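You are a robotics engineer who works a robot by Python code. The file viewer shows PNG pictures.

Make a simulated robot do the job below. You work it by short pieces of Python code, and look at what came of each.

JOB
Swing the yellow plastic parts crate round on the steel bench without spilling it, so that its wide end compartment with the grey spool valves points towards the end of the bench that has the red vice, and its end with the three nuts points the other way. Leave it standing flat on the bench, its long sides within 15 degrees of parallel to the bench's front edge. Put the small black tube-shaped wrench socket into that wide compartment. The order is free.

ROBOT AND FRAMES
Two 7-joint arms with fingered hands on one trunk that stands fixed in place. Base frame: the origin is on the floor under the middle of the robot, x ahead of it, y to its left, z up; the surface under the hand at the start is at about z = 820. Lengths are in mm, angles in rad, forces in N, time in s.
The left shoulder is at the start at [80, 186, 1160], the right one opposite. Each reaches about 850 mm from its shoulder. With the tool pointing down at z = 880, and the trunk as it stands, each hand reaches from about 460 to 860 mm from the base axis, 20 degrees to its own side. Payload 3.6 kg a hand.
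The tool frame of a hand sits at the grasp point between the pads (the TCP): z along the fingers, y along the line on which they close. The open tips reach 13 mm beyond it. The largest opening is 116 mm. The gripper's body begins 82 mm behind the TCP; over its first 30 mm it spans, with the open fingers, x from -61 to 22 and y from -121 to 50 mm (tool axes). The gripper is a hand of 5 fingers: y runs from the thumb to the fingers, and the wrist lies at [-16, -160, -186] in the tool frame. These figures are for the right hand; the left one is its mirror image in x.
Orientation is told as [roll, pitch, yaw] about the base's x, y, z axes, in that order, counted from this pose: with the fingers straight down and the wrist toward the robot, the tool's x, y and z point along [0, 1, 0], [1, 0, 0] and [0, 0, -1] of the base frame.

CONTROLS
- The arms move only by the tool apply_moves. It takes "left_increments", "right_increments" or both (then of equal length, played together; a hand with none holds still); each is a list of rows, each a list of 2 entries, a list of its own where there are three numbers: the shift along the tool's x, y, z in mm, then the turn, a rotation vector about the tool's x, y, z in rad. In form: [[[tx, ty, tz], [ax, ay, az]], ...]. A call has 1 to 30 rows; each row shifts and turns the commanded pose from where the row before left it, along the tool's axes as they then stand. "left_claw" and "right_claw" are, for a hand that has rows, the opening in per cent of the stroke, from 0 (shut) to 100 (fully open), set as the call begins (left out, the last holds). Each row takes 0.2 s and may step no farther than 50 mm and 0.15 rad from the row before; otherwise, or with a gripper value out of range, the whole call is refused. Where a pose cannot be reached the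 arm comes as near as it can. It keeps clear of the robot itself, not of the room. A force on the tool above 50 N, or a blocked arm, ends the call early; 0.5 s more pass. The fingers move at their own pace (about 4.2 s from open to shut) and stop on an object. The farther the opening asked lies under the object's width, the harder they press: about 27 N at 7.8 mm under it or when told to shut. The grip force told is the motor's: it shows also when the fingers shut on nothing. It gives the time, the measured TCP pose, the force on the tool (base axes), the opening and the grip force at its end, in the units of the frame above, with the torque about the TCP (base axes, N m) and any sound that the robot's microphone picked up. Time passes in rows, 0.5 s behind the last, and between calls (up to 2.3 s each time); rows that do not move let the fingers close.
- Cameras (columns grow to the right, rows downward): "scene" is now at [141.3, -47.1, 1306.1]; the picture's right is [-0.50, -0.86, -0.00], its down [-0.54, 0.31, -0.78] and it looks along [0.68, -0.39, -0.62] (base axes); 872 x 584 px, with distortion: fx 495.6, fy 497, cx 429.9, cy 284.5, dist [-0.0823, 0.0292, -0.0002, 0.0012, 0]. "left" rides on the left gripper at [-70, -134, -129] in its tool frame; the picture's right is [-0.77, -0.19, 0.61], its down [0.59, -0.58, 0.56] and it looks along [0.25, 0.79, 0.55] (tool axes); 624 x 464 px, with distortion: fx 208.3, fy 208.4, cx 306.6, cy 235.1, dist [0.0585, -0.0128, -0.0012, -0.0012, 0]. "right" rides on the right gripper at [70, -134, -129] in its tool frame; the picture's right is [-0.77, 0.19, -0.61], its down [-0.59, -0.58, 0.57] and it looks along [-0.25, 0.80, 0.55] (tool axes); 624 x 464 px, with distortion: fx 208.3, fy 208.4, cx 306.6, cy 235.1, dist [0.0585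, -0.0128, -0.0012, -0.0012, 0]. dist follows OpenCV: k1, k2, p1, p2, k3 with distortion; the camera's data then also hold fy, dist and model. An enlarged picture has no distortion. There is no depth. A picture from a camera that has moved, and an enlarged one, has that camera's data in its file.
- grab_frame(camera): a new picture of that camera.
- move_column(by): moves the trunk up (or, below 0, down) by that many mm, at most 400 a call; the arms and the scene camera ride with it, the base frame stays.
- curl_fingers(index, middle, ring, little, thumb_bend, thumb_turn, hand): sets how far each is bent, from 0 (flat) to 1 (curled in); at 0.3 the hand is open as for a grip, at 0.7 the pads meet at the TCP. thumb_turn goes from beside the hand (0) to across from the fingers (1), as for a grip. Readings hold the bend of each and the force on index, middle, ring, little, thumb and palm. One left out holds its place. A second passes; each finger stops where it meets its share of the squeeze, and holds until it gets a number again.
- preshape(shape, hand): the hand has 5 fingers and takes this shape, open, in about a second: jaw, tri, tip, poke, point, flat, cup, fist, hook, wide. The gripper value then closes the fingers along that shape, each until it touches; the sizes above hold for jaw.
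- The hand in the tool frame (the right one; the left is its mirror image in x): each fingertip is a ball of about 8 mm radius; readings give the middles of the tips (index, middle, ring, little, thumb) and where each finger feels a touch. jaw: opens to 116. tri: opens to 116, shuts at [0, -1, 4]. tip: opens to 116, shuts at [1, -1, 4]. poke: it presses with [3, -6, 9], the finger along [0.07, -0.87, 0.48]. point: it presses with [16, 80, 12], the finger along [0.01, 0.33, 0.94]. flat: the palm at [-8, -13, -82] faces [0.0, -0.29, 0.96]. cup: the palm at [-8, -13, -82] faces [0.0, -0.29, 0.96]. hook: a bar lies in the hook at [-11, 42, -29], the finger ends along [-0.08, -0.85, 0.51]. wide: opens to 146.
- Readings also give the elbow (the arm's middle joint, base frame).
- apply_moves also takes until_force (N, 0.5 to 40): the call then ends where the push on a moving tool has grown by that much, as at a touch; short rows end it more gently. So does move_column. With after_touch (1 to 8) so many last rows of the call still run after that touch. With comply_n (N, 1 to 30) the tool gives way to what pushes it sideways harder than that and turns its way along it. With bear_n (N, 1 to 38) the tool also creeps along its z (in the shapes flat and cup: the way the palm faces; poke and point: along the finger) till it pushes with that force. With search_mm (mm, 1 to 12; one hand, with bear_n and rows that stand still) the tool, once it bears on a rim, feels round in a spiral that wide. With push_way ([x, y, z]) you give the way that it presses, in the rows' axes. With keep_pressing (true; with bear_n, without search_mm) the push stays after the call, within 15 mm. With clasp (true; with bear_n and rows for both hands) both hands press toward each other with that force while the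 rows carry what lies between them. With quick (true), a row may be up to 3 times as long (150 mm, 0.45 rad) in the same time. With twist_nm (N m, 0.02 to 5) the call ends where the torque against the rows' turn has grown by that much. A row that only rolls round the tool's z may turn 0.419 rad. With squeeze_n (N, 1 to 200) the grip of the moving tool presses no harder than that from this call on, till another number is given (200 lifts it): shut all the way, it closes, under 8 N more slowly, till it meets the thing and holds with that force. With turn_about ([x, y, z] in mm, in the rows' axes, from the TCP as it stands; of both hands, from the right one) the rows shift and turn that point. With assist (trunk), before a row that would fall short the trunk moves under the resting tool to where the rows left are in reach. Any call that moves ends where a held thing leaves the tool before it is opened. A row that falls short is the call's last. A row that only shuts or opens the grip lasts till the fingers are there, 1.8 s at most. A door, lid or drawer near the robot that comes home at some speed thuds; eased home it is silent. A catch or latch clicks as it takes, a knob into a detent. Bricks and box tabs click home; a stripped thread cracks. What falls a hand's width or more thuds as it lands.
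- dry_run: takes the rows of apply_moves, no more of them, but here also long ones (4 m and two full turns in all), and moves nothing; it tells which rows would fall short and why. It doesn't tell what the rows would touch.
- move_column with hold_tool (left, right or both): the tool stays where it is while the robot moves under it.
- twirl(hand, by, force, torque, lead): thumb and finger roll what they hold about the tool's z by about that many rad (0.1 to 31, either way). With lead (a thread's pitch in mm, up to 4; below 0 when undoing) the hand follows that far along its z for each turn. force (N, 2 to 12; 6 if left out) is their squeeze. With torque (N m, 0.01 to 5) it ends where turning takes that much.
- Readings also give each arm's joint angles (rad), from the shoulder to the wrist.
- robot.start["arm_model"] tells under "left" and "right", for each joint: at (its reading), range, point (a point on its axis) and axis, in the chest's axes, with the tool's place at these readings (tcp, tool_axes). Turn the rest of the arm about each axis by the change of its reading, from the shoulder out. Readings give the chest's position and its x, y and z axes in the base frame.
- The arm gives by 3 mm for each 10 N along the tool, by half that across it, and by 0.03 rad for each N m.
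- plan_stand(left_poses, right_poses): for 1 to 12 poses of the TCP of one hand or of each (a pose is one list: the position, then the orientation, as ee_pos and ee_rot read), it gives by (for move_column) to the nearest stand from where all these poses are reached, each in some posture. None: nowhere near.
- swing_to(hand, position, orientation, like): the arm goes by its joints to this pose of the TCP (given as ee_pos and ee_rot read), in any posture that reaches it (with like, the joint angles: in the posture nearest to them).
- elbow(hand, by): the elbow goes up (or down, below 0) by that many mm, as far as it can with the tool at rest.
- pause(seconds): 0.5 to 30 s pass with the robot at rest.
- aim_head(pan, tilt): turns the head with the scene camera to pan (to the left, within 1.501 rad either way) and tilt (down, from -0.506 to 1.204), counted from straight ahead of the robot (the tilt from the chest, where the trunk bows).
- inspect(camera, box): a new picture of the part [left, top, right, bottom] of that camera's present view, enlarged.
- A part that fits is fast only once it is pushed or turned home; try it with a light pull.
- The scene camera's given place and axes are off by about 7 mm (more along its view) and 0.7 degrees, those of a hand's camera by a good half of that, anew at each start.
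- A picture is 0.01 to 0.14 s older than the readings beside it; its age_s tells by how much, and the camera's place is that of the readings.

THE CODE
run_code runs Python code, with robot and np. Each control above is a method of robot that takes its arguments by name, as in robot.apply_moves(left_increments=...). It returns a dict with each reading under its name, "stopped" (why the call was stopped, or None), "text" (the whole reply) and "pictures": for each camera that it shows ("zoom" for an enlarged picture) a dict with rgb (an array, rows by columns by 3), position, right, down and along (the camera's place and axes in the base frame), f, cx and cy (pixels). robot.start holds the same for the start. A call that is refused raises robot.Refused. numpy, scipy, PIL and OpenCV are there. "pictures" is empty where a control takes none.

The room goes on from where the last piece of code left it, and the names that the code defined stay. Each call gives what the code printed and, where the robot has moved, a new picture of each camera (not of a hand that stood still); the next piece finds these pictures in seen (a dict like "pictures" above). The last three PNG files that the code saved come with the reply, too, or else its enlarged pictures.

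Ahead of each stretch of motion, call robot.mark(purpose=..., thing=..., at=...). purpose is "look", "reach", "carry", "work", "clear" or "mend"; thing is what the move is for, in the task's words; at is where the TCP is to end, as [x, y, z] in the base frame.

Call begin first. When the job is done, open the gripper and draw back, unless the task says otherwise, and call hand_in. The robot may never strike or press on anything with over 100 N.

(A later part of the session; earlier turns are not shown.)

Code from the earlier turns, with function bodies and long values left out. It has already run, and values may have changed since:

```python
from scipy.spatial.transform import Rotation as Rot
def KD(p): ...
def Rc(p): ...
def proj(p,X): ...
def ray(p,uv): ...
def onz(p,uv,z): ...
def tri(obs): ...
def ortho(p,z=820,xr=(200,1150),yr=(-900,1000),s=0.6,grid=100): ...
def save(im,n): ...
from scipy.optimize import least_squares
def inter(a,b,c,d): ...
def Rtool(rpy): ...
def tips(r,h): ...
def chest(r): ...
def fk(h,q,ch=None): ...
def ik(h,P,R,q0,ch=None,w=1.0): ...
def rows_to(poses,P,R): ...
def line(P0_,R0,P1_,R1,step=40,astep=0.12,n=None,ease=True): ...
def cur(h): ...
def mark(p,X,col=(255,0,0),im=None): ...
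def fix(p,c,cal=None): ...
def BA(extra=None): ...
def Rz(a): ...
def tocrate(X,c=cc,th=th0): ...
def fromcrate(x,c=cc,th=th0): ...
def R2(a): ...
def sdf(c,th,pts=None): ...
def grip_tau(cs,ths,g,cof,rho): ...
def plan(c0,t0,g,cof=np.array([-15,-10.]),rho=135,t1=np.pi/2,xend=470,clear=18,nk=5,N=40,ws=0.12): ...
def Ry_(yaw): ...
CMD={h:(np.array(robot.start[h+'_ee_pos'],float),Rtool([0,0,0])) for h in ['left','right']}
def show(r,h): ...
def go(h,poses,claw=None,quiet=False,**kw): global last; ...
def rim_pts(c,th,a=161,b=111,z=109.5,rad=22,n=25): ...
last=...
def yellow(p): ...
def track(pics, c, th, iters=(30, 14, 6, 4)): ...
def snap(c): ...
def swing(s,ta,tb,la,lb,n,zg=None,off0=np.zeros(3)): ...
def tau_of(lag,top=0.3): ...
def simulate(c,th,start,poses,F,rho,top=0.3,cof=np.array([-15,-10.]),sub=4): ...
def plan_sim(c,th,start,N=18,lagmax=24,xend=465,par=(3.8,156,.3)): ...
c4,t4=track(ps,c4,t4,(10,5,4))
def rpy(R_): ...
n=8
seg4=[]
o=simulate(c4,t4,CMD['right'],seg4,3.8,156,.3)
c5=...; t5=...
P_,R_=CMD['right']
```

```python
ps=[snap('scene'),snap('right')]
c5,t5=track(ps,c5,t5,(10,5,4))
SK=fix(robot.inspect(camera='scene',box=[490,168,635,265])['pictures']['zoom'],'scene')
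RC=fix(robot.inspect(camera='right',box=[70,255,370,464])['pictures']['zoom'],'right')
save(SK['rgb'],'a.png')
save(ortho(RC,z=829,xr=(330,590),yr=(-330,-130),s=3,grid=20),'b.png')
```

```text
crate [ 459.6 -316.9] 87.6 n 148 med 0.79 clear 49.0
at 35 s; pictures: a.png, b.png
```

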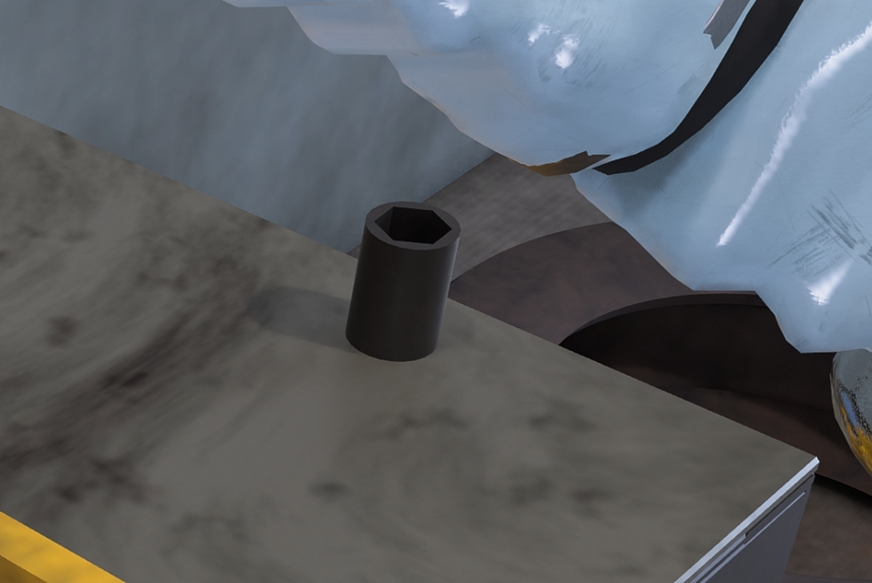

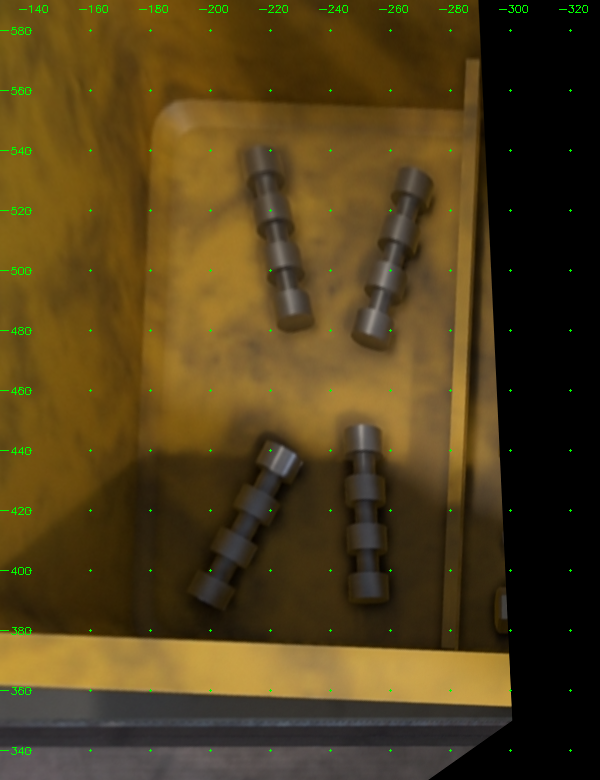

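```python
def fit_socket(obs,x0):
    # obs: (picture, 'top'/'bot', pixel of the centre)
    def f(x):
        return np.concatenate([(proj(p,[x[0],x[1],x[2] if k=='top' else 820])[0]-uv)/p['f']*np.linalg.norm(p['position']-x[:3]) for p,k,uv in obs])
    r_=least_squares(f,x0);print(r_.x,r_.fun);return r_.x
sk=fit_socket([(SK,'top',(413,225)),(SK,'bot',(392,335))],np.array([450,-740,860.]))
print('dia',np.linalg.norm(onz(SK,(366,222),sk[2])-onz(SK,(460,228),sk[2])))
an=np.linspace(0,2*np.pi,24,endpoint=False)
def sock_pts(sk,r=13): return np.vstack([np.c_[sk[0]+r*np.cos(an),sk[1]+r*np.sin(an),np.full(24,z)] for z in (820,sk[2])])
save(mark(SK,sock_pts(sk)),'a.png')
for yaw in [0,-0.25,-0.5,-0.75]:
    Gp=np.r_[sk[:2],850]
    pa=line(*CMD['right'],Gp+[0,0,140],Ry_(yaw),n=14,ease=False)+line(Gp+[0,0,140],Ry_(yaw),Gp,Ry_(yaw),n=3,ease=False)+[(Gp+[0,0,140],Ry_(yaw))]+line(Gp+[0,0,140],Ry_(yaw),[465,-210,1000],Ry_(0),n=9,ease=False)+[(np.array([465,-210,855.]),Ry_(0))]
    print(yaw,robot.dry_run(right_increments=rows_to(pa,*CMD['right']))['text'].split('\n')[0])
    q=np.array(last['right_joint angles'])
    for i,(P,R_) in enumerate(pa):
        q,e=ik('right',P,R_,q)
        if i in(4,9,13,16,22,27): print('  ',P.round(),q,round(e,1),fk('right',q)[2][3].round())
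```

```text
[ 470.578 -749.742  857.559] [ 0.044  0.008 -0.045 -0.009]
dia 26.638534485072856
0 right hand would fall short: row 14, 15, 16, 17, 18 (row 14: the arm is stretched; short by 34.0 mm and 0.087 rad; another posture of the arm reaches the last pose; with assist the robot looks for a place from which the rows are in reach)
   [ 443. -376. 1002.] [ 0.067  1.34   0.442  1.709  1.976 -1.37  -0.775] 0.0 [  87. -499. 1082.]
   [ 459. -584.  995.] [ 0.073  1.4    0.496  1.145  1.863 -1.342 -0.878] 0.0 [  89. -502. 1102.]
   [ 471. -750.  990.] [ 0.898  1.436  0.156  0.184  1.454 -1.291 -1.174] 15.5 [ 194. -479. 1163.]
   [ 471. -750.  850.] [ 0.694  1.209  0.854  0.19   0.967 -1.163 -1.35 ] 23.2 [ 191. -475. 1091.]
   [ 467. -450.  996.] [ 1.427  1.214  0.215  0.035  0.863 -1.561 -0.974] 186.4 [ 275. -427. 1208.]
   [ 465. -210.  855.] [ 1.397  0.544  0.24   0.035  0.509 -1.219 -0.505] 292.1 [ 378. -273. 1119.]
-0.25 every row is in reach
   [ 443. -376. 1002.] [ 0.012  1.324  0.497  1.772  1.917 -1.322 -0.672] 0.0 [  77. -498. 1078.]
   [ 459. -584.  995.] [-0.066  1.362  0.613  1.326  1.735 -1.222 -0.623] 0.0 [  64. -502. 1092.]
   [ 471. -750.  990.] [ 0.457  1.442  0.251  0.637  1.533 -1.112 -0.667] 0.0 [ 144. -495. 1125.]
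   [ 471. -750.  850.] [ 0.455  1.23   0.266  0.472  1.544 -0.936 -0.917] 0.0 [ 162. -480. 1064.]
   [ 467. -450.  996.] [-0.156  1.285  0.612  2.053  1.154 -1.199  0.398] 0.0 [  44. -497. 1071.]
   [ 465. -210.  855.] [ 0.27   1.034 -0.37   2.429  0.364 -1.361  0.985] 0.0 [ 133. -450.  980.]
-0.5 every row is in reach
   [ 443. -376. 1002.] [-0.036  1.309  0.544  1.835  1.852 -1.28  -0.562] 0.0 [  67. -498. 1074.]
   [ 459. -584.  995.] [-0.154  1.331  0.678  1.481  1.571 -1.141 -0.347] 0.0 [  47. -501. 1086.]
   [ 471. -750.  990.] [ 0.202  1.447  0.337  0.951  1.333 -0.987 -0.141] 0.0 [ 109. -501. 1115.]
   [ 471. -750.  850.] [ 0.209  1.221  0.265  0.866  1.282 -0.768 -0.264] 0.0 [ 115. -485. 1045.]
   [ 467. -450.  996.] [-0.173  1.327  0.585  2.099  1.061 -1.217  0.587] 0.0 [  45. -500. 1083.]
   [ 465. -210.  855.] [ 0.274  1.042 -0.376  2.43   0.364 -1.358  0.993] 0.0 [ 133. -452.  982.]
-0.75 every row is in reach
   [ 443. -376. 1002.] [-0.076  1.294  0.582  1.896  1.78  -1.244 -0.447] 0.0 [  59. -497. 1071.]
   [ 459. -584.  995.] [-0.2    1.31   0.704  1.612  1.379 -1.11  -0.054] 0.0 [  37. -499. 1082.]
   [ 471. -750.  990.] [ 0.166  1.438  0.329  1.114  1.036 -1.024  0.322] 0.0 [ 104. -501. 1111.]
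   [ 471. -750.  850.] [ 0.162  1.218  0.221  1.04   0.901 -0.785  0.324] 0.0 [ 106. -485. 1041.]
   [ 467. -450.  996.] [-0.12   1.327  0.537  2.14   0.962 -1.307  0.736] 0.0 [  54. -499. 1080.]
   [ 465. -210.  855.] [ 0.272  1.038 -0.373  2.429  0.364 -1.359  0.99 ] 0.0 [ 133. -451.  981.]
at 35 s; pictures: scene, a.png
```

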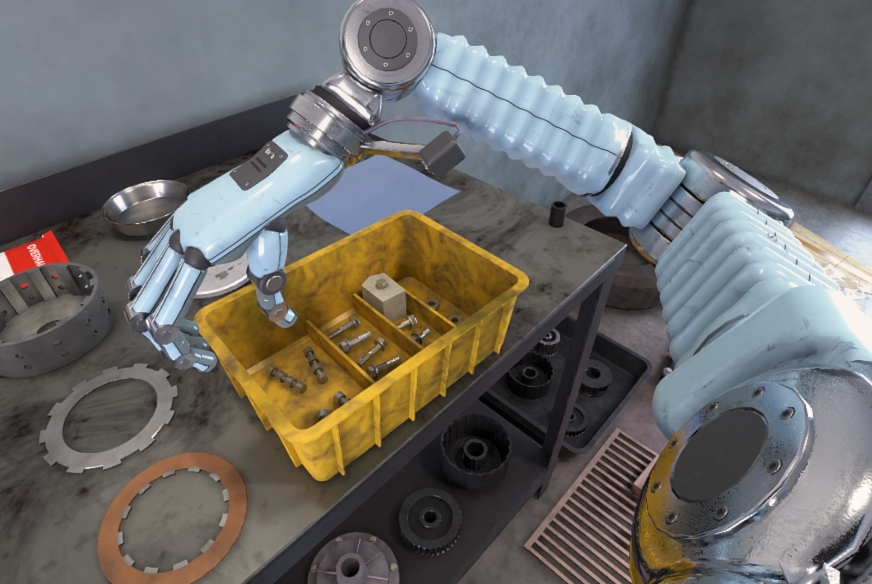

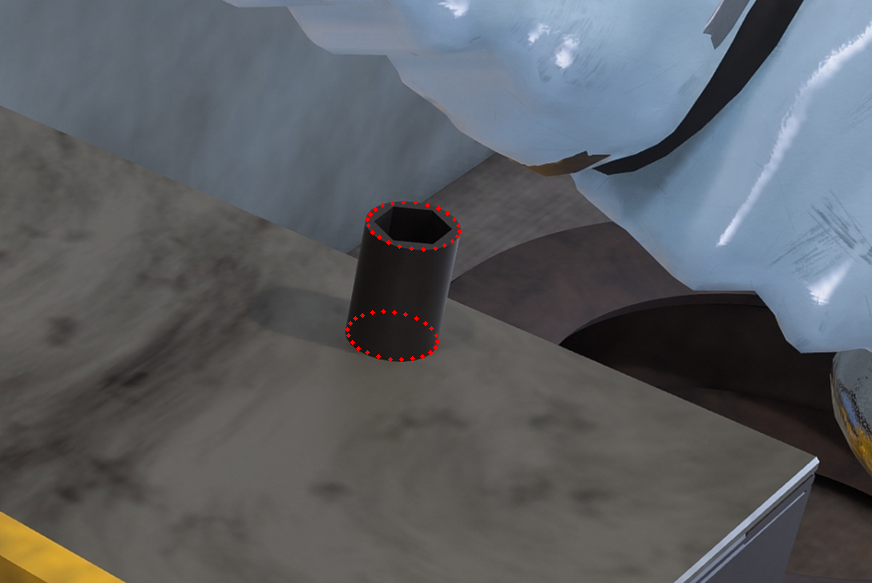

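```python
def through(h,wps,n,a=0.25):
    P,R_=CMD[h];W=np.array([np.r_[P,rpy(R_)]]+[np.array(w,float) for w in wps])
    dl=np.linalg.norm(np.diff(W*[1,1,1,200,200,200],axis=0),axis=1);tk=np.r_[0,np.cumsum(dl)]/dl.sum()
    from scipy.interpolate import PchipInterpolator
    sp=PchipInterpolator(tk,W)
    u=np.arange(1,n+1)/n;v=np.minimum(1,np.minimum((u-.5/n)/a,(1-u+.5/n)/a));u=np.cumsum(v)/v.sum()
    out=[(w[:3],Rtool(w[3:])) for w in sp(np.clip(u,0,1))]
    rw=rows_to(out,P,R_);print('max step',max(np.linalg.norm(r[0]) for r in rw).round(1),max(np.linalg.norm(r[1]) for r in rw).round(3))
    return out
YS=-0.6
pa=through('right',[[448,-400,1003,0,0,0.6],[466,-640,975,0,0,-0.28],[sk[0],sk[1],912,0,0,YS]],20)
rest=[(np.r_[sk[:2],850],Ry_(YS)),(np.r_[sk[:2],910],Ry_(YS))]+line(np.r_[sk[:2],910],Ry_(YS),[468,-600,995],Ry_(-0.4),n=2,ease=False)+line([468,-600,995],Ry_(-0.4),[465,-210,995],Ry_(0),n=5,ease=False)+[(np.array([465,-210,855.]),Ry_(0))]
d=robot.dry_run(right_increments=rows_to(pa+rest,*CMD['right']));print(d['text'])
if 'every row' in d['text']:
    robot.mark(purpose='reach',thing='black wrench socket',at=[round(sk[0]),round(sk[1]),849])
    go('right',pa,claw=55)
    R5=snap('right');u=proj(R5,np.r_[sk[:2],840])[0];print(u)
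    R5z=fix(robot.inspect(camera='right',box=[int(u[0]-60),int(u[1]-55),int(u[0]+75),int(u[1]+45)])['pictures']['zoom'],'right')
    save(R5z['rgb'],'a.png');save(mark(R5z,sock_pts(sk)),'b.png')
```

```text
max step 39.8 0.148
every row is in reach
right fingertips at the last pose, as now bent (base frame): [[500.0, -201.0, 850.0], [501.0, -220.0, 850.0], [502.0, -238.0, 855.0], [504.0, -254.0, 872.0], [429.0, -210.0, 850.0]]
t 39.1 stopped None
  ee_pos [471.1, -748.8, 911.0]
  ee_rot [-0.001, 0.004, -0.601]
  ft_force [0.4, -1.2, 0.2]
  ft_torque [-0.02, -0.01, -0.02]
  grip_width 63.1
  grasp_force 0.0
  finger forces [0.0, 0.0, 0.0, 0.0, 0.0, 0.0]
  fingertips [[9.0, 38.6, 4.4], [-9.4, 40.1, 5.4], [-27.8, 40.5, 0.0], [-44.9, 43.2, -16.9], [-0.2, -39.4, 4.5]]
  joint angles [0.117, 1.372, 0.23, 1.026, 1.229, -0.813, 0.075]
  elbow [96.9, -496.2, 1088.7]
  right joints allow a turn about the tool's z of [1.222, 0.0]
  chest position [37.9, -0.7, 1145.4]
[264.323 300.22 ]
at 39 s; pictures: scene, right, a.png, b.png
```

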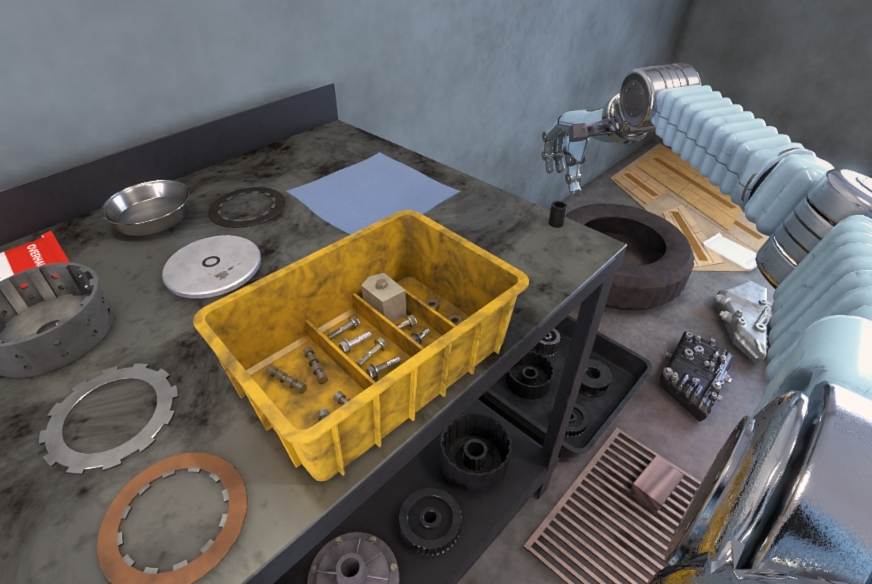

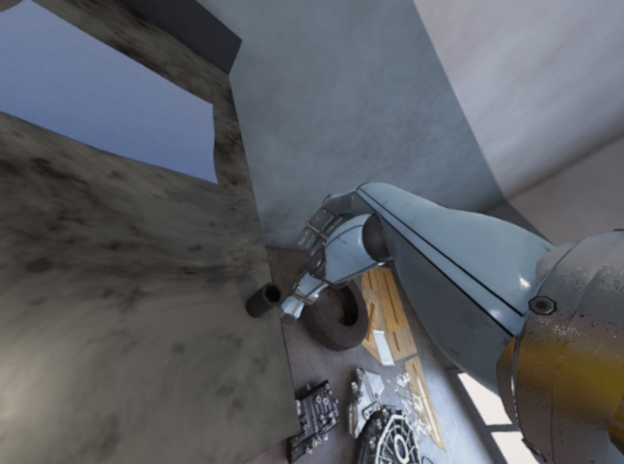

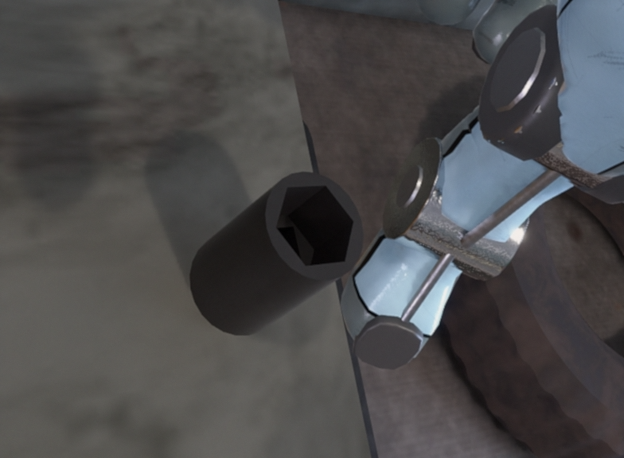

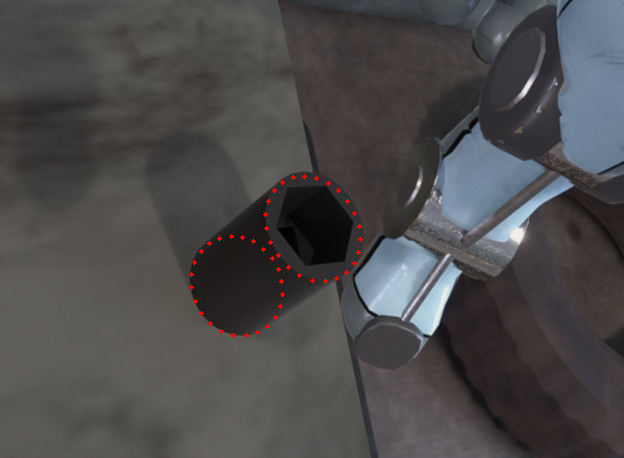

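```python
GS=np.r_[sk[:2],849]
go('right',line(*CMD['right'],GS,Ry_(YS),n=5),claw=42,quiet=True);print(last['right_ee_pos'],last['right_finger forces'],last['right_ft_force'])
if not last['stopped'] and np.linalg.norm(np.array(last['right_ee_pos'])-GS)<4 and max(last['right_finger forces'])<0.5:
    go('right',[CMD['right']],claw=0,squeeze_n=15)
z=robot.inspect(camera='right',box=[240,200,375,300]);z=robot.inspect(camera='scene',box=[490,150,635,247])
```

```text
[472.0, -750.4, 849.9] [0.0, 0.0, 0.1, 0.0, 0.1, 0.0] [0.1, 0.1, 1.0]
t 42.2 stopped None
  ee_pos [472.4, -749.3, 849.1]
  ee_rot [-0.003, 0.003, -0.601]
  ft_force [0.2, 0.3, 0.7]
  ft_torque [0.01, -0.03, -0.04]
  grip_width 17.7
  grasp_force 11.5
  finger forces [3.2, 1.5, 0.0, 0.0, 4.5, 0.0]
  fingertips [[9.0, 16.0, 3.3], [-9.8, 16.1, 3.4], [-28.0, 12.4, 0.3], [-44.3, 15.3, -17.5], [-0.1, -22.1, 4.4]]
  joint angles [0.162, 1.262, 0.173, 0.951, 1.187, -0.714, 0.016]
  elbow [105.7, -488.0, 1052.7]
  right joints allow a turn about the tool's z of [0.0, 0.0]
  chest position [37.8, -0.8, 1145.4]
at 42 s; pictures: scene, right, 121_zoom.png, 122_zoom.png
```

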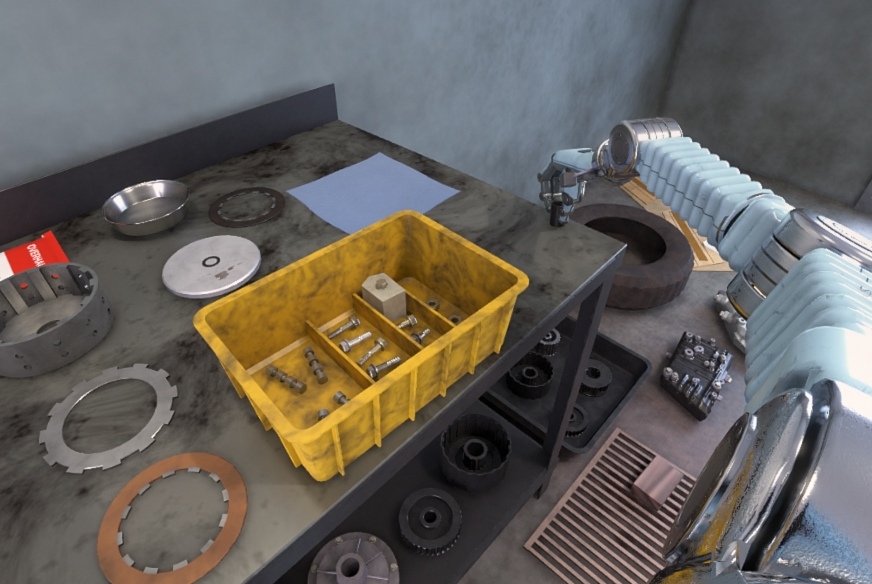

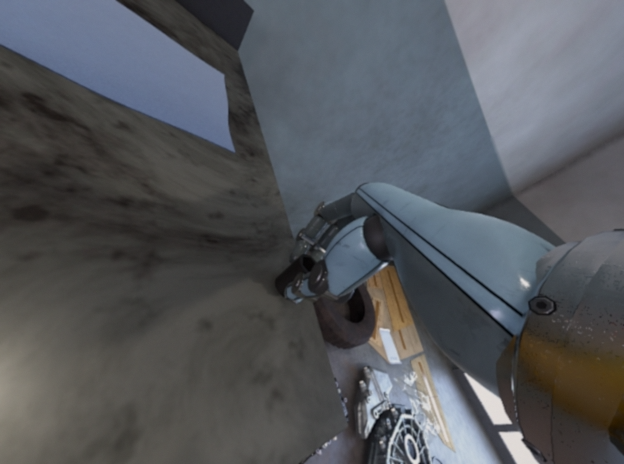

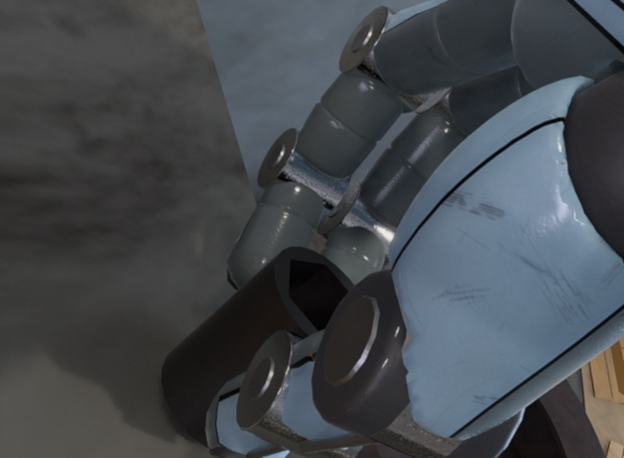

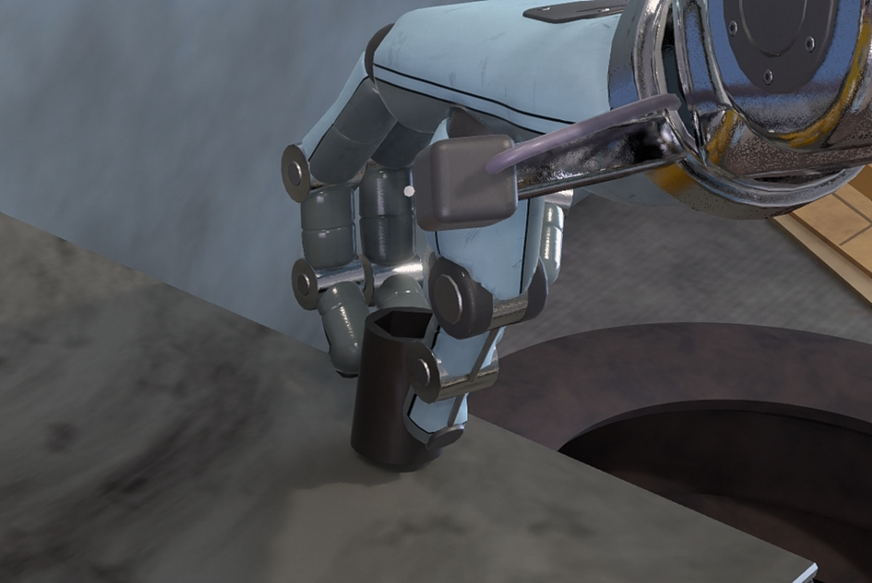

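```python
SC=fix(robot.inspect(camera='scene',box=[225,315,405,435])['pictures']['zoom'],'scene')
save(ortho(SC,z=829,xr=(330,590),yr=(-330,-130),s=3,grid=20),'a.png')
YP=-0.04;PL=np.array([465.,-218,852])
pa=through('right',[[471,-738,895,0,0,YS],[469,-640,975,0,0,-0.5],[467,-480,1000,0,0,-0.3],[PL[0],PL[1],975,0,0,YP]],22)
d=robot.dry_run(right_increments=rows_to(pa+line(pa[-1][0],Ry_(YP),PL,Ry_(YP),n=5),*CMD['right']));print(d['text'])
if 'every row' in d['text']:
    robot.mark(purpose='carry',thing='black wrench socket',at=PL.tolist())
    go('right',pa,squeeze_n=22)
    R6=fix(robot.inspect(camera='right',box=[160,230,370,386])['pictures']['zoom'],'right')
    save(R6['rgb'],'b.png');save(ortho(R6,z=829,xr=(330,590),yr=(-330,-130),s=3,grid=20),'c.png')
```

```text
max step 39.5 0.047
every row is in reach
right fingertips at the last pose, as now bent (base frame): [[481.0, -210.0, 848.0], [481.0, -229.0, 848.0], [476.0, -246.0, 852.0], [478.0, -263.0, 869.0], [443.0, -217.0, 848.0]]
t 47.2 stopped None
  ee_pos [465.8, -216.7, 974.2]
  ee_rot [0.002, -0.004, -0.039]
  ft_force [0.2, -0.2, -0.1]
  ft_torque [0.0, 0.0, 0.01]
  grip_width 16.5
  grasp_force 21.9
  finger forces [13.5, 7.5, 0.1, 0.0, 22.4, 0.1]
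  fingertips [[9.4, 14.9, 5.1], [-10.5, 15.0, 4.8], [-27.8, 6.4, 0.3], [-43.8, 9.3, -17.4], [-0.3, -19.5, 6.4]]
  joint angles [-0.452, 2.346, 0.463, 2.457, 0.731, -0.819, 1.881]
  elbow [167.5, -414.0, 1332.2]
  right joints allow a turn about the tool's z of [0.698, -1.92]
  chest position [37.8, -0.5, 1145.3]
at 47 s; pictures: scene, right, a.png, b.png, c.png
```

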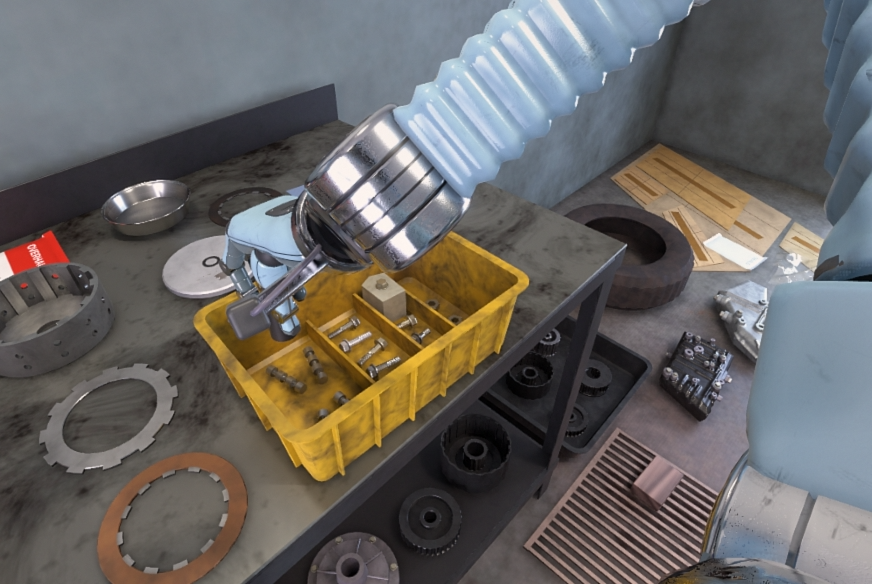

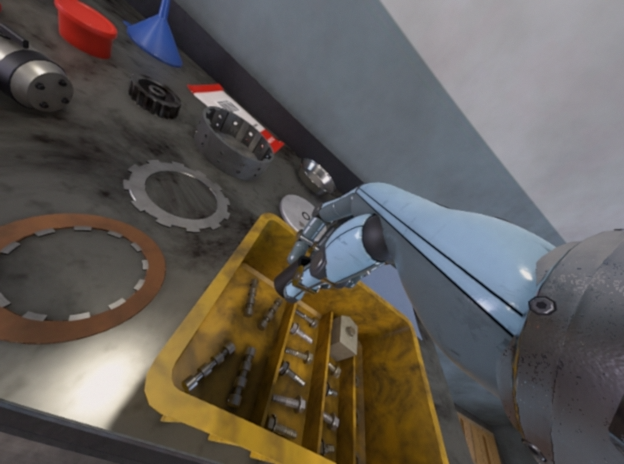

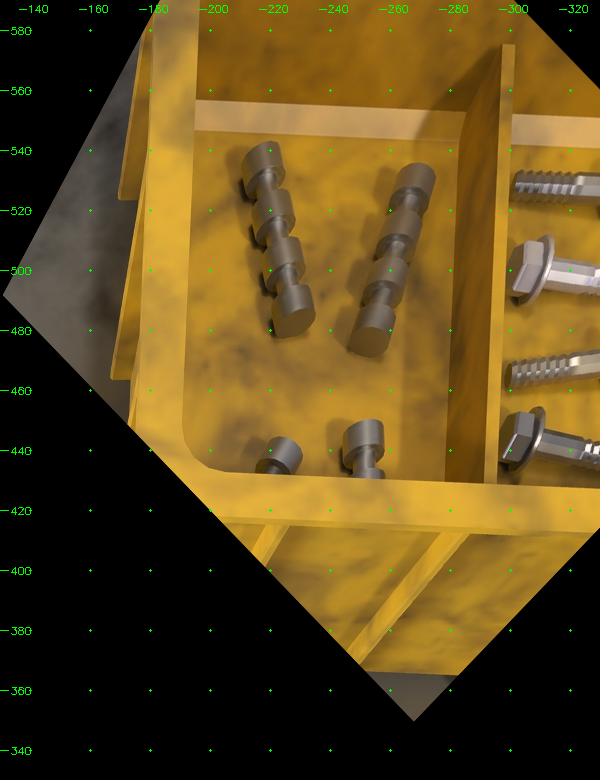

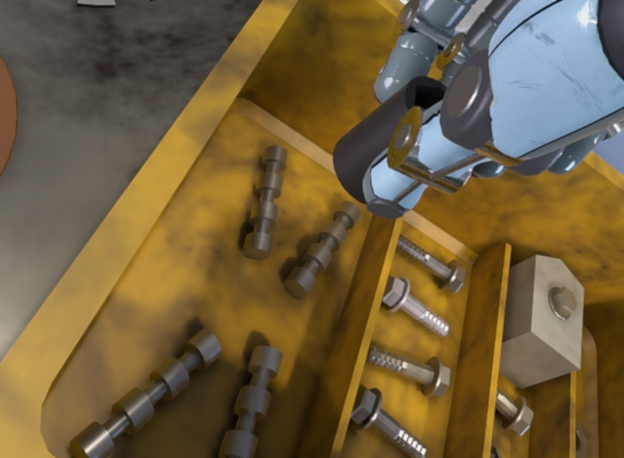

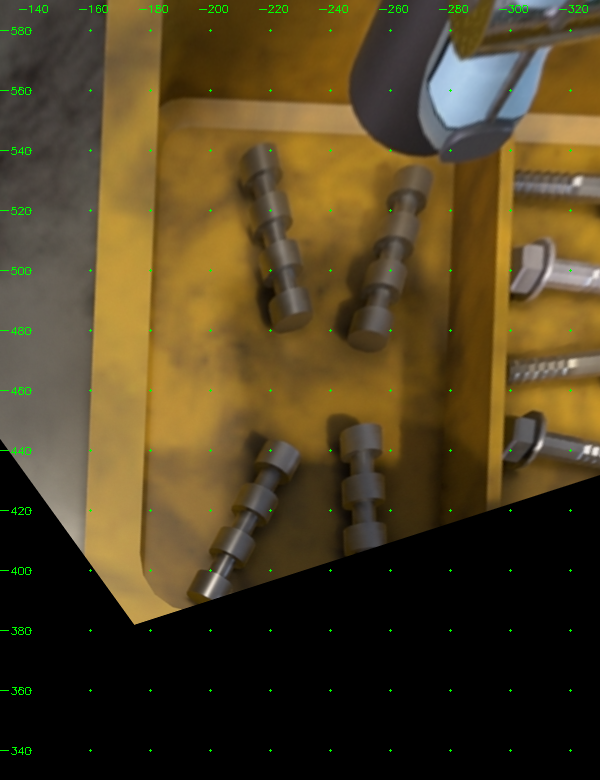

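```python
PL=np.array([465.,-217.5,852])
Pc,Rc_=CMD['right']
dn=line(Pc,Rc_,PL-[0,0,3],Ry_(YP),n=12,ease=False)
up=line(PL,Ry_(YP),[465,-218,1000],Ry_(YP),n=6,ease=False)+line([465,-218,1000],Ry_(YP),[440,-400,1120],Ry_(0),n=8,ease=False)
print(robot.dry_run(right_increments=rows_to(dn+up,Pc,Rc_))['text'])
q=np.array(last['right_joint angles'])
for i,(P,R_) in enumerate(dn+up):
    q,e=ik('right',P,R_,q)
    if i%3==2: print('  ',P.round(),q,round(e,1),fk('right',q)[2][[3,5]].round().ravel())
Pm,Rm=cur('right')
pts=np.vstack([np.c_[13.2*np.cos(an),-2.5+13.2*np.sin(an),np.full(24,z)] for z in (31,-7)])@Rm.T+Pm
R7=fix(robot.inspect(camera='right',box=[240,230,345,308])['pictures']['zoom'],'right')
save(mark(R7,pts),'a.png')
```

```text
every row is in reach
right fingertips at the last pose, as now bent (base frame): [[454.0, -392.0, 1116.0], [455.0, -411.0, 1116.0], [446.0, -429.0, 1121.0], [449.0, -445.0, 1138.0], [420.0, -401.0, 1115.0]]
   [ 465. -218.  944.] [-0.631  2.389  0.51   2.441  0.557 -0.84   2.016] 0.0 [ 188. -408. 1324.  304. -228. 1130.]
   [ 465. -218.  912.] [-0.797  2.437  0.555  2.416  0.404 -0.876  2.134] 0.0 [ 212. -403. 1309.  304. -227. 1098.]
   [ 465. -218.  880.] [-0.951  2.492  0.592  2.378  0.275 -0.916  2.235] 0.0 [ 234. -396. 1291.  304. -227. 1067.]
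   [ 465. -218.  849.] [-1.091  2.551  0.622  2.327  0.168 -0.955  2.319] 0.0 [ 254. -389. 1270.  304. -227. 1035.]
   [ 465. -218.  926.] [-0.727  2.413  0.538  2.429  0.47  -0.86   2.082] 0.0 [ 201. -406. 1316.  304. -227. 1112.]
   [ 465. -218. 1000.] [-0.34   2.31   0.446  2.449  0.882 -0.816  1.751] 0.0 [ 149. -420. 1337.  304. -228. 1186.]
   [ 456. -286. 1045.] [ 0.427  2.313 -0.311  2.419  1.189 -0.573  1.313] 0.0 [  65. -428. 1350.  295. -298. 1231.]
   [ 446. -354. 1090.] [ 0.756  2.428 -0.68   2.268  1.774 -0.453  0.599] 0.0 [  12. -417. 1355.  286. -369. 1276.]
at 47 s; pictures: scene, a.png
```

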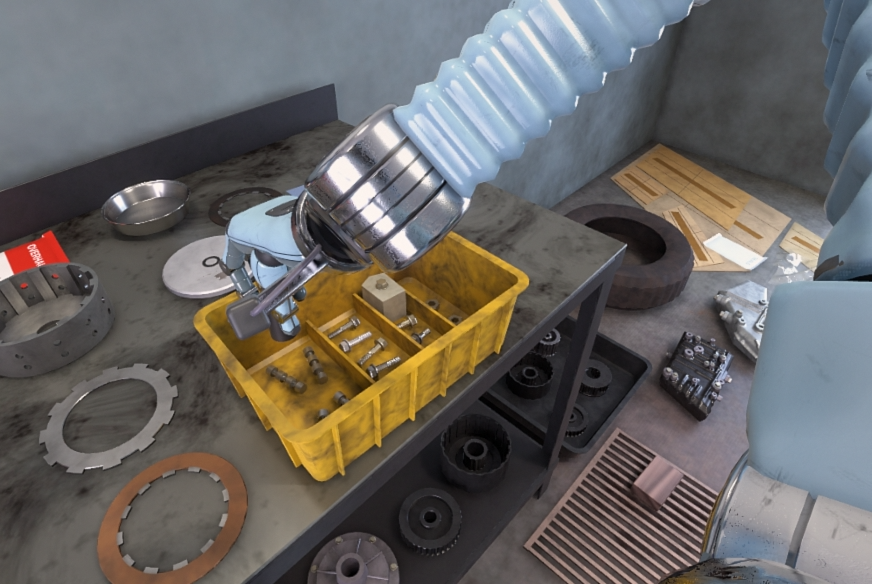

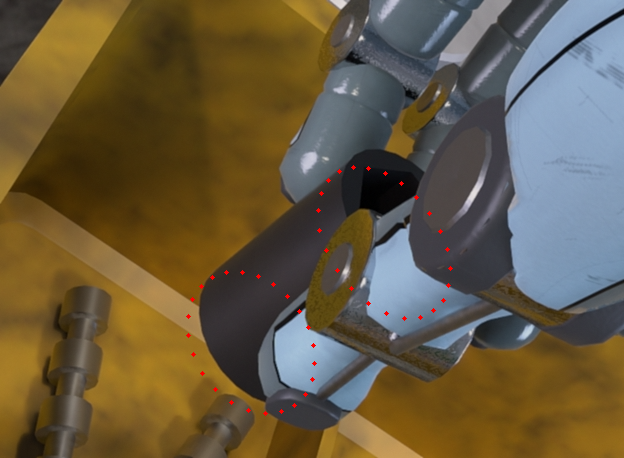

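```python
A_=np.r_[PL[:2],868]
go('right',line(*CMD['right'],A_,Ry_(YP),n=9))
if not last['stopped'] and np.linalg.norm(np.array(last['right_ee_pos'])-A_)<4 and np.linalg.norm(last['right_ft_force'])<3:
    go('right',line(A_,Ry_(YP),np.r_[PL[:2],850.5],Ry_(YP),n=7,ease=False),until_force=2.5)
z=robot.inspect(camera='right',box=[200,200,380,334])
```

```text
t 49.4 stopped None
  ee_pos [465.9, -218.1, 868.7]
  ee_rot [0.002, -0.006, -0.039]
  ft_force [0.4, -0.3, -0.4]
  ft_torque [0.04, 0.0, 0.03]
  grip_width 16.4
  grasp_force 22.7
  finger forces [13.7, 7.7, 0.1, 0.0, 22.2, 0.0]
  fingertips [[9.4, 14.9, 5.1], [-9.8, 14.5, 6.1], [-27.8, 6.4, 0.3], [-43.8, 9.3, -17.4], [-0.3, -19.5, 6.4]]
  joint angles [-1.028, 2.489, 0.637, 2.367, 0.239, -0.942, 2.236]
  elbow [238.5, -398.1, 1274.9]
  right joints allow a turn about the tool's z of [0.175, -0.698]
  chest position [38.9, 0.4, 1144.5]
t 51.5 stopped stopped in row 7 (right hand): the force on the tool changed by as much as was asked; the commanded pose now lies on the row's line, as far along as the tool got
  ee_pos [466.2, -217.9, 853.4]
  ee_rot [0.002, -0.004, -0.037]
  ft_force [-0.1, -0.8, -1.2]
  ft_torque [0.01, -0.02, -0.02]
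  grip_width 16.4
  grasp_force 22.0
  finger forces [13.7, 7.8, 0.1, 0.1, 22.1, 0.1]
  fingertips [[9.4, 14.9, 5.1], [-9.8, 14.5, 6.1], [-27.8, 6.4, 0.3], [-43.8, 9.3, -17.4], [-0.3, -19.5, 6.4]]
  joint angles [-1.094, 2.515, 0.649, 2.339, 0.187, -0.955, 2.272]
  elbow [249.5, -396.9, 1268.4]
  right joints allow a turn about the tool's z of [0.0, -0.524]
  chest position [38.9, 0.5, 1144.5]
  stopped in row 7 (right hand) the force on the tool changed by as much as was asked; the commanded pose now lies on the row's line, as far along as the tool got
at 51 s; pictures: scene, right, 134_zoom.png
```

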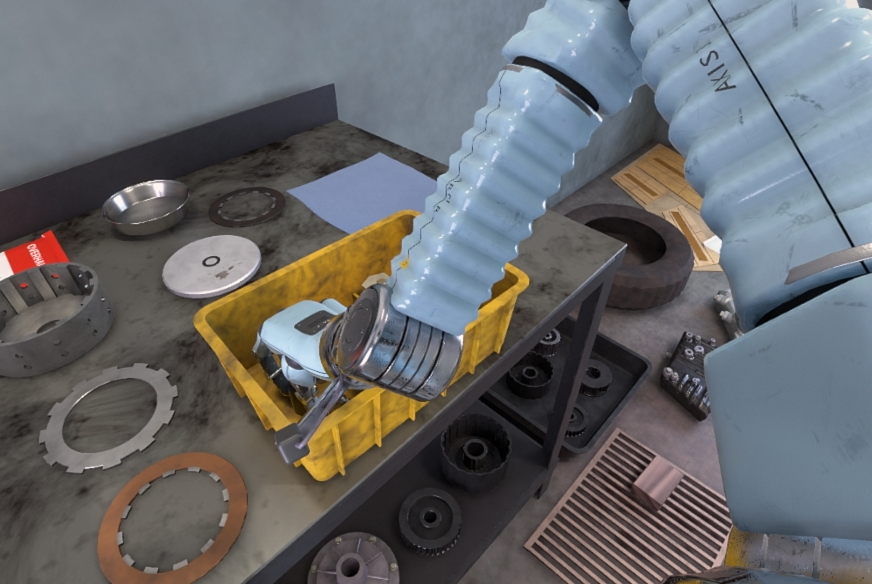

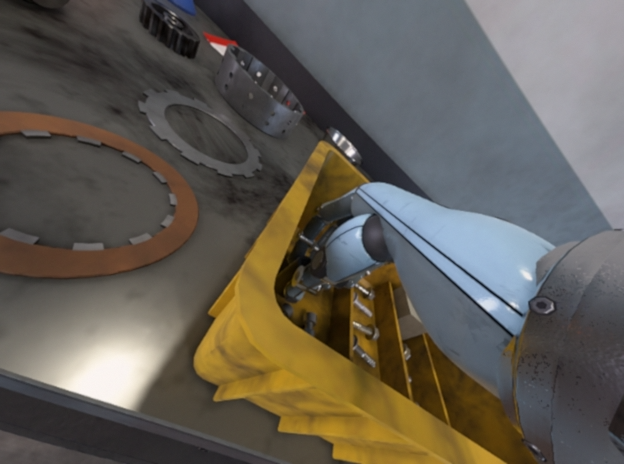

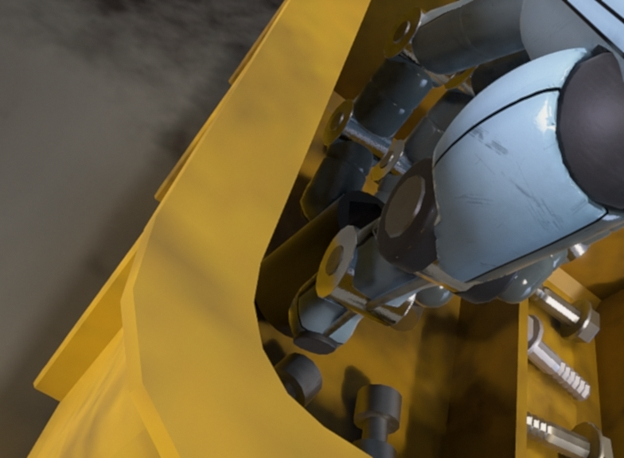

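```python
END=np.array([430.,-400,1130])
robot.mark(purpose='clear',thing='black wrench socket',at=END.tolist())
go('right',[CMD['right']],claw=38,quiet=True);print(last['right_ee_pos'],last['right_grip_width'],last['right_fingertips'],last['right_finger forces'],last['right_ft_force'])
P_,R_=CMD['right'];e0=rpy(R_)
pa=through('right',[[P_[0],P_[1],910,*e0],[P_[0],P_[1]-4,975,*e0],[*END,0,0,0]],16)
d=robot.dry_run(right_increments=rows_to(pa,P_,R_));print(d['text'])
if last['right_grip_width']>36 and max(last['right_finger forces'])<1 and 'every row' in d['text']:
    go('right',pa)
    ps=[snap('scene'),snap('right')]
    c6,t6=track(ps,c5,t5,(10,5,4))
    z1=robot.inspect(camera='scene',box=[160,195,590,490]);z2=robot.inspect(camera='right',box=[0,190,300,420])
```

```text
[465.1, -217.8, 853.8] 46.4 [[9.5, 29.2, 5.0], [-10.0, 30.5, 5.1], [-27.9, 29.9, -0.6], [-43.2, 32.9, -16.2], [0.2, -31.2, 5.0]] [0.1, 0.0, 0.0, 0.0, 0.0, 0.1] [-0.3, 0.5, -0.1]
max step 34.8 0.006
every row is in reach
right fingertips at the last pose, as now bent (base frame): [[460.0, -390.0, 1126.0], [459.0, -409.0, 1126.0], [459.0, -427.0, 1132.0], [462.0, -443.0, 1147.0], [398.0, -399.0, 1126.0]]
t 56.5 stopped None
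  ee_pos [429.2, -397.4, 1130.9]
  ee_rot [0.006, 0.001, -0.001]
  ft_force [-0.6, -0.4, -0.1]
  ft_torque [-0.01, 0.01, -0.02]
  grip_width 46.1
  grasp_force 0.0
  finger forces [0.1, 0.1, 0.0, 0.0, 0.1, 0.1]
  fingertips [[9.5, 29.2, 5.0], [-10.0, 30.5, 5.1], [-27.9, 29.9, -0.6], [-43.2, 32.9, -16.2], [0.2, -31.2, 5.0]]
  joint angles [-0.028, 1.461, 0.897, 2.082, 1.482, -1.513, 0.422]
  elbow [70.0, -505.0, 1129.9]
  right joints allow a turn about the tool's z of [1.92, -1.571]
  chest position [38.7, 0.2, 1144.5]
crate [ 458.2 -320.4] 87.8 n 194 med 0.87 clear 53.0
at 57 s; pictures: scene, right, 141_zoom.png, 142_zoom.png
```

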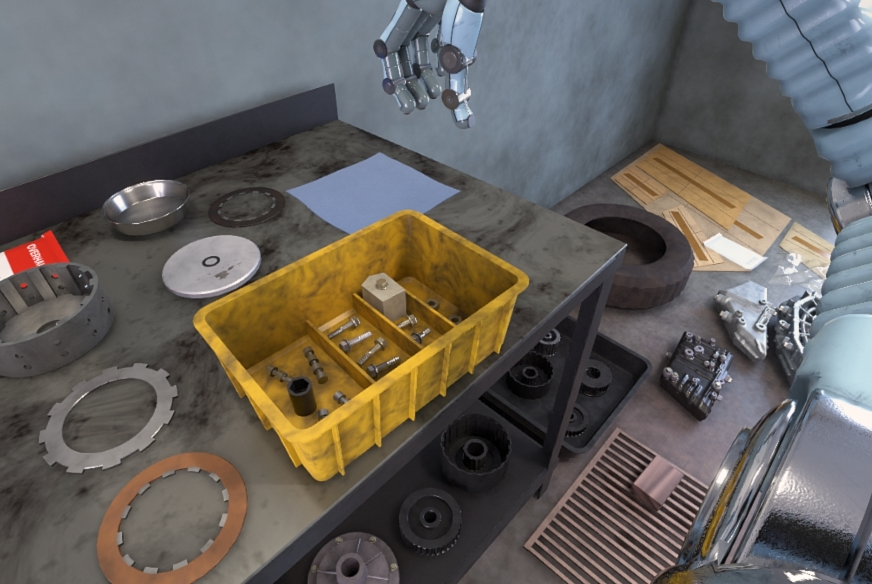

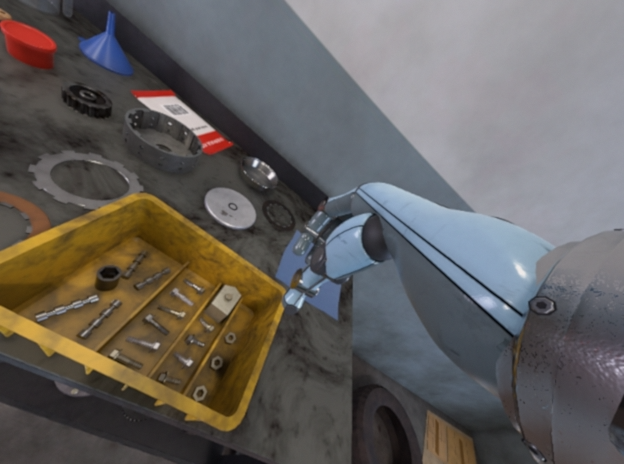

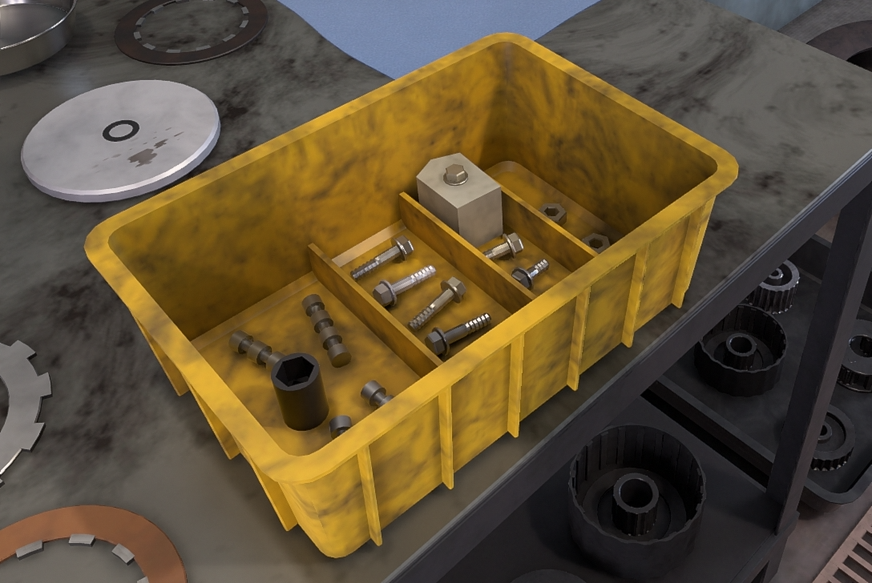

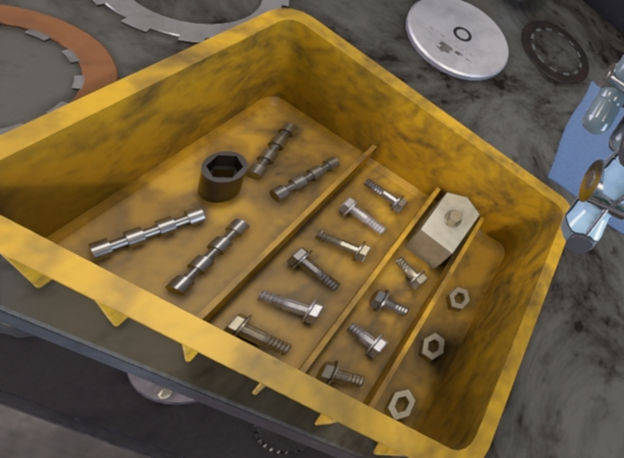

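Request:
hand_in()

```text
Handed in.
```

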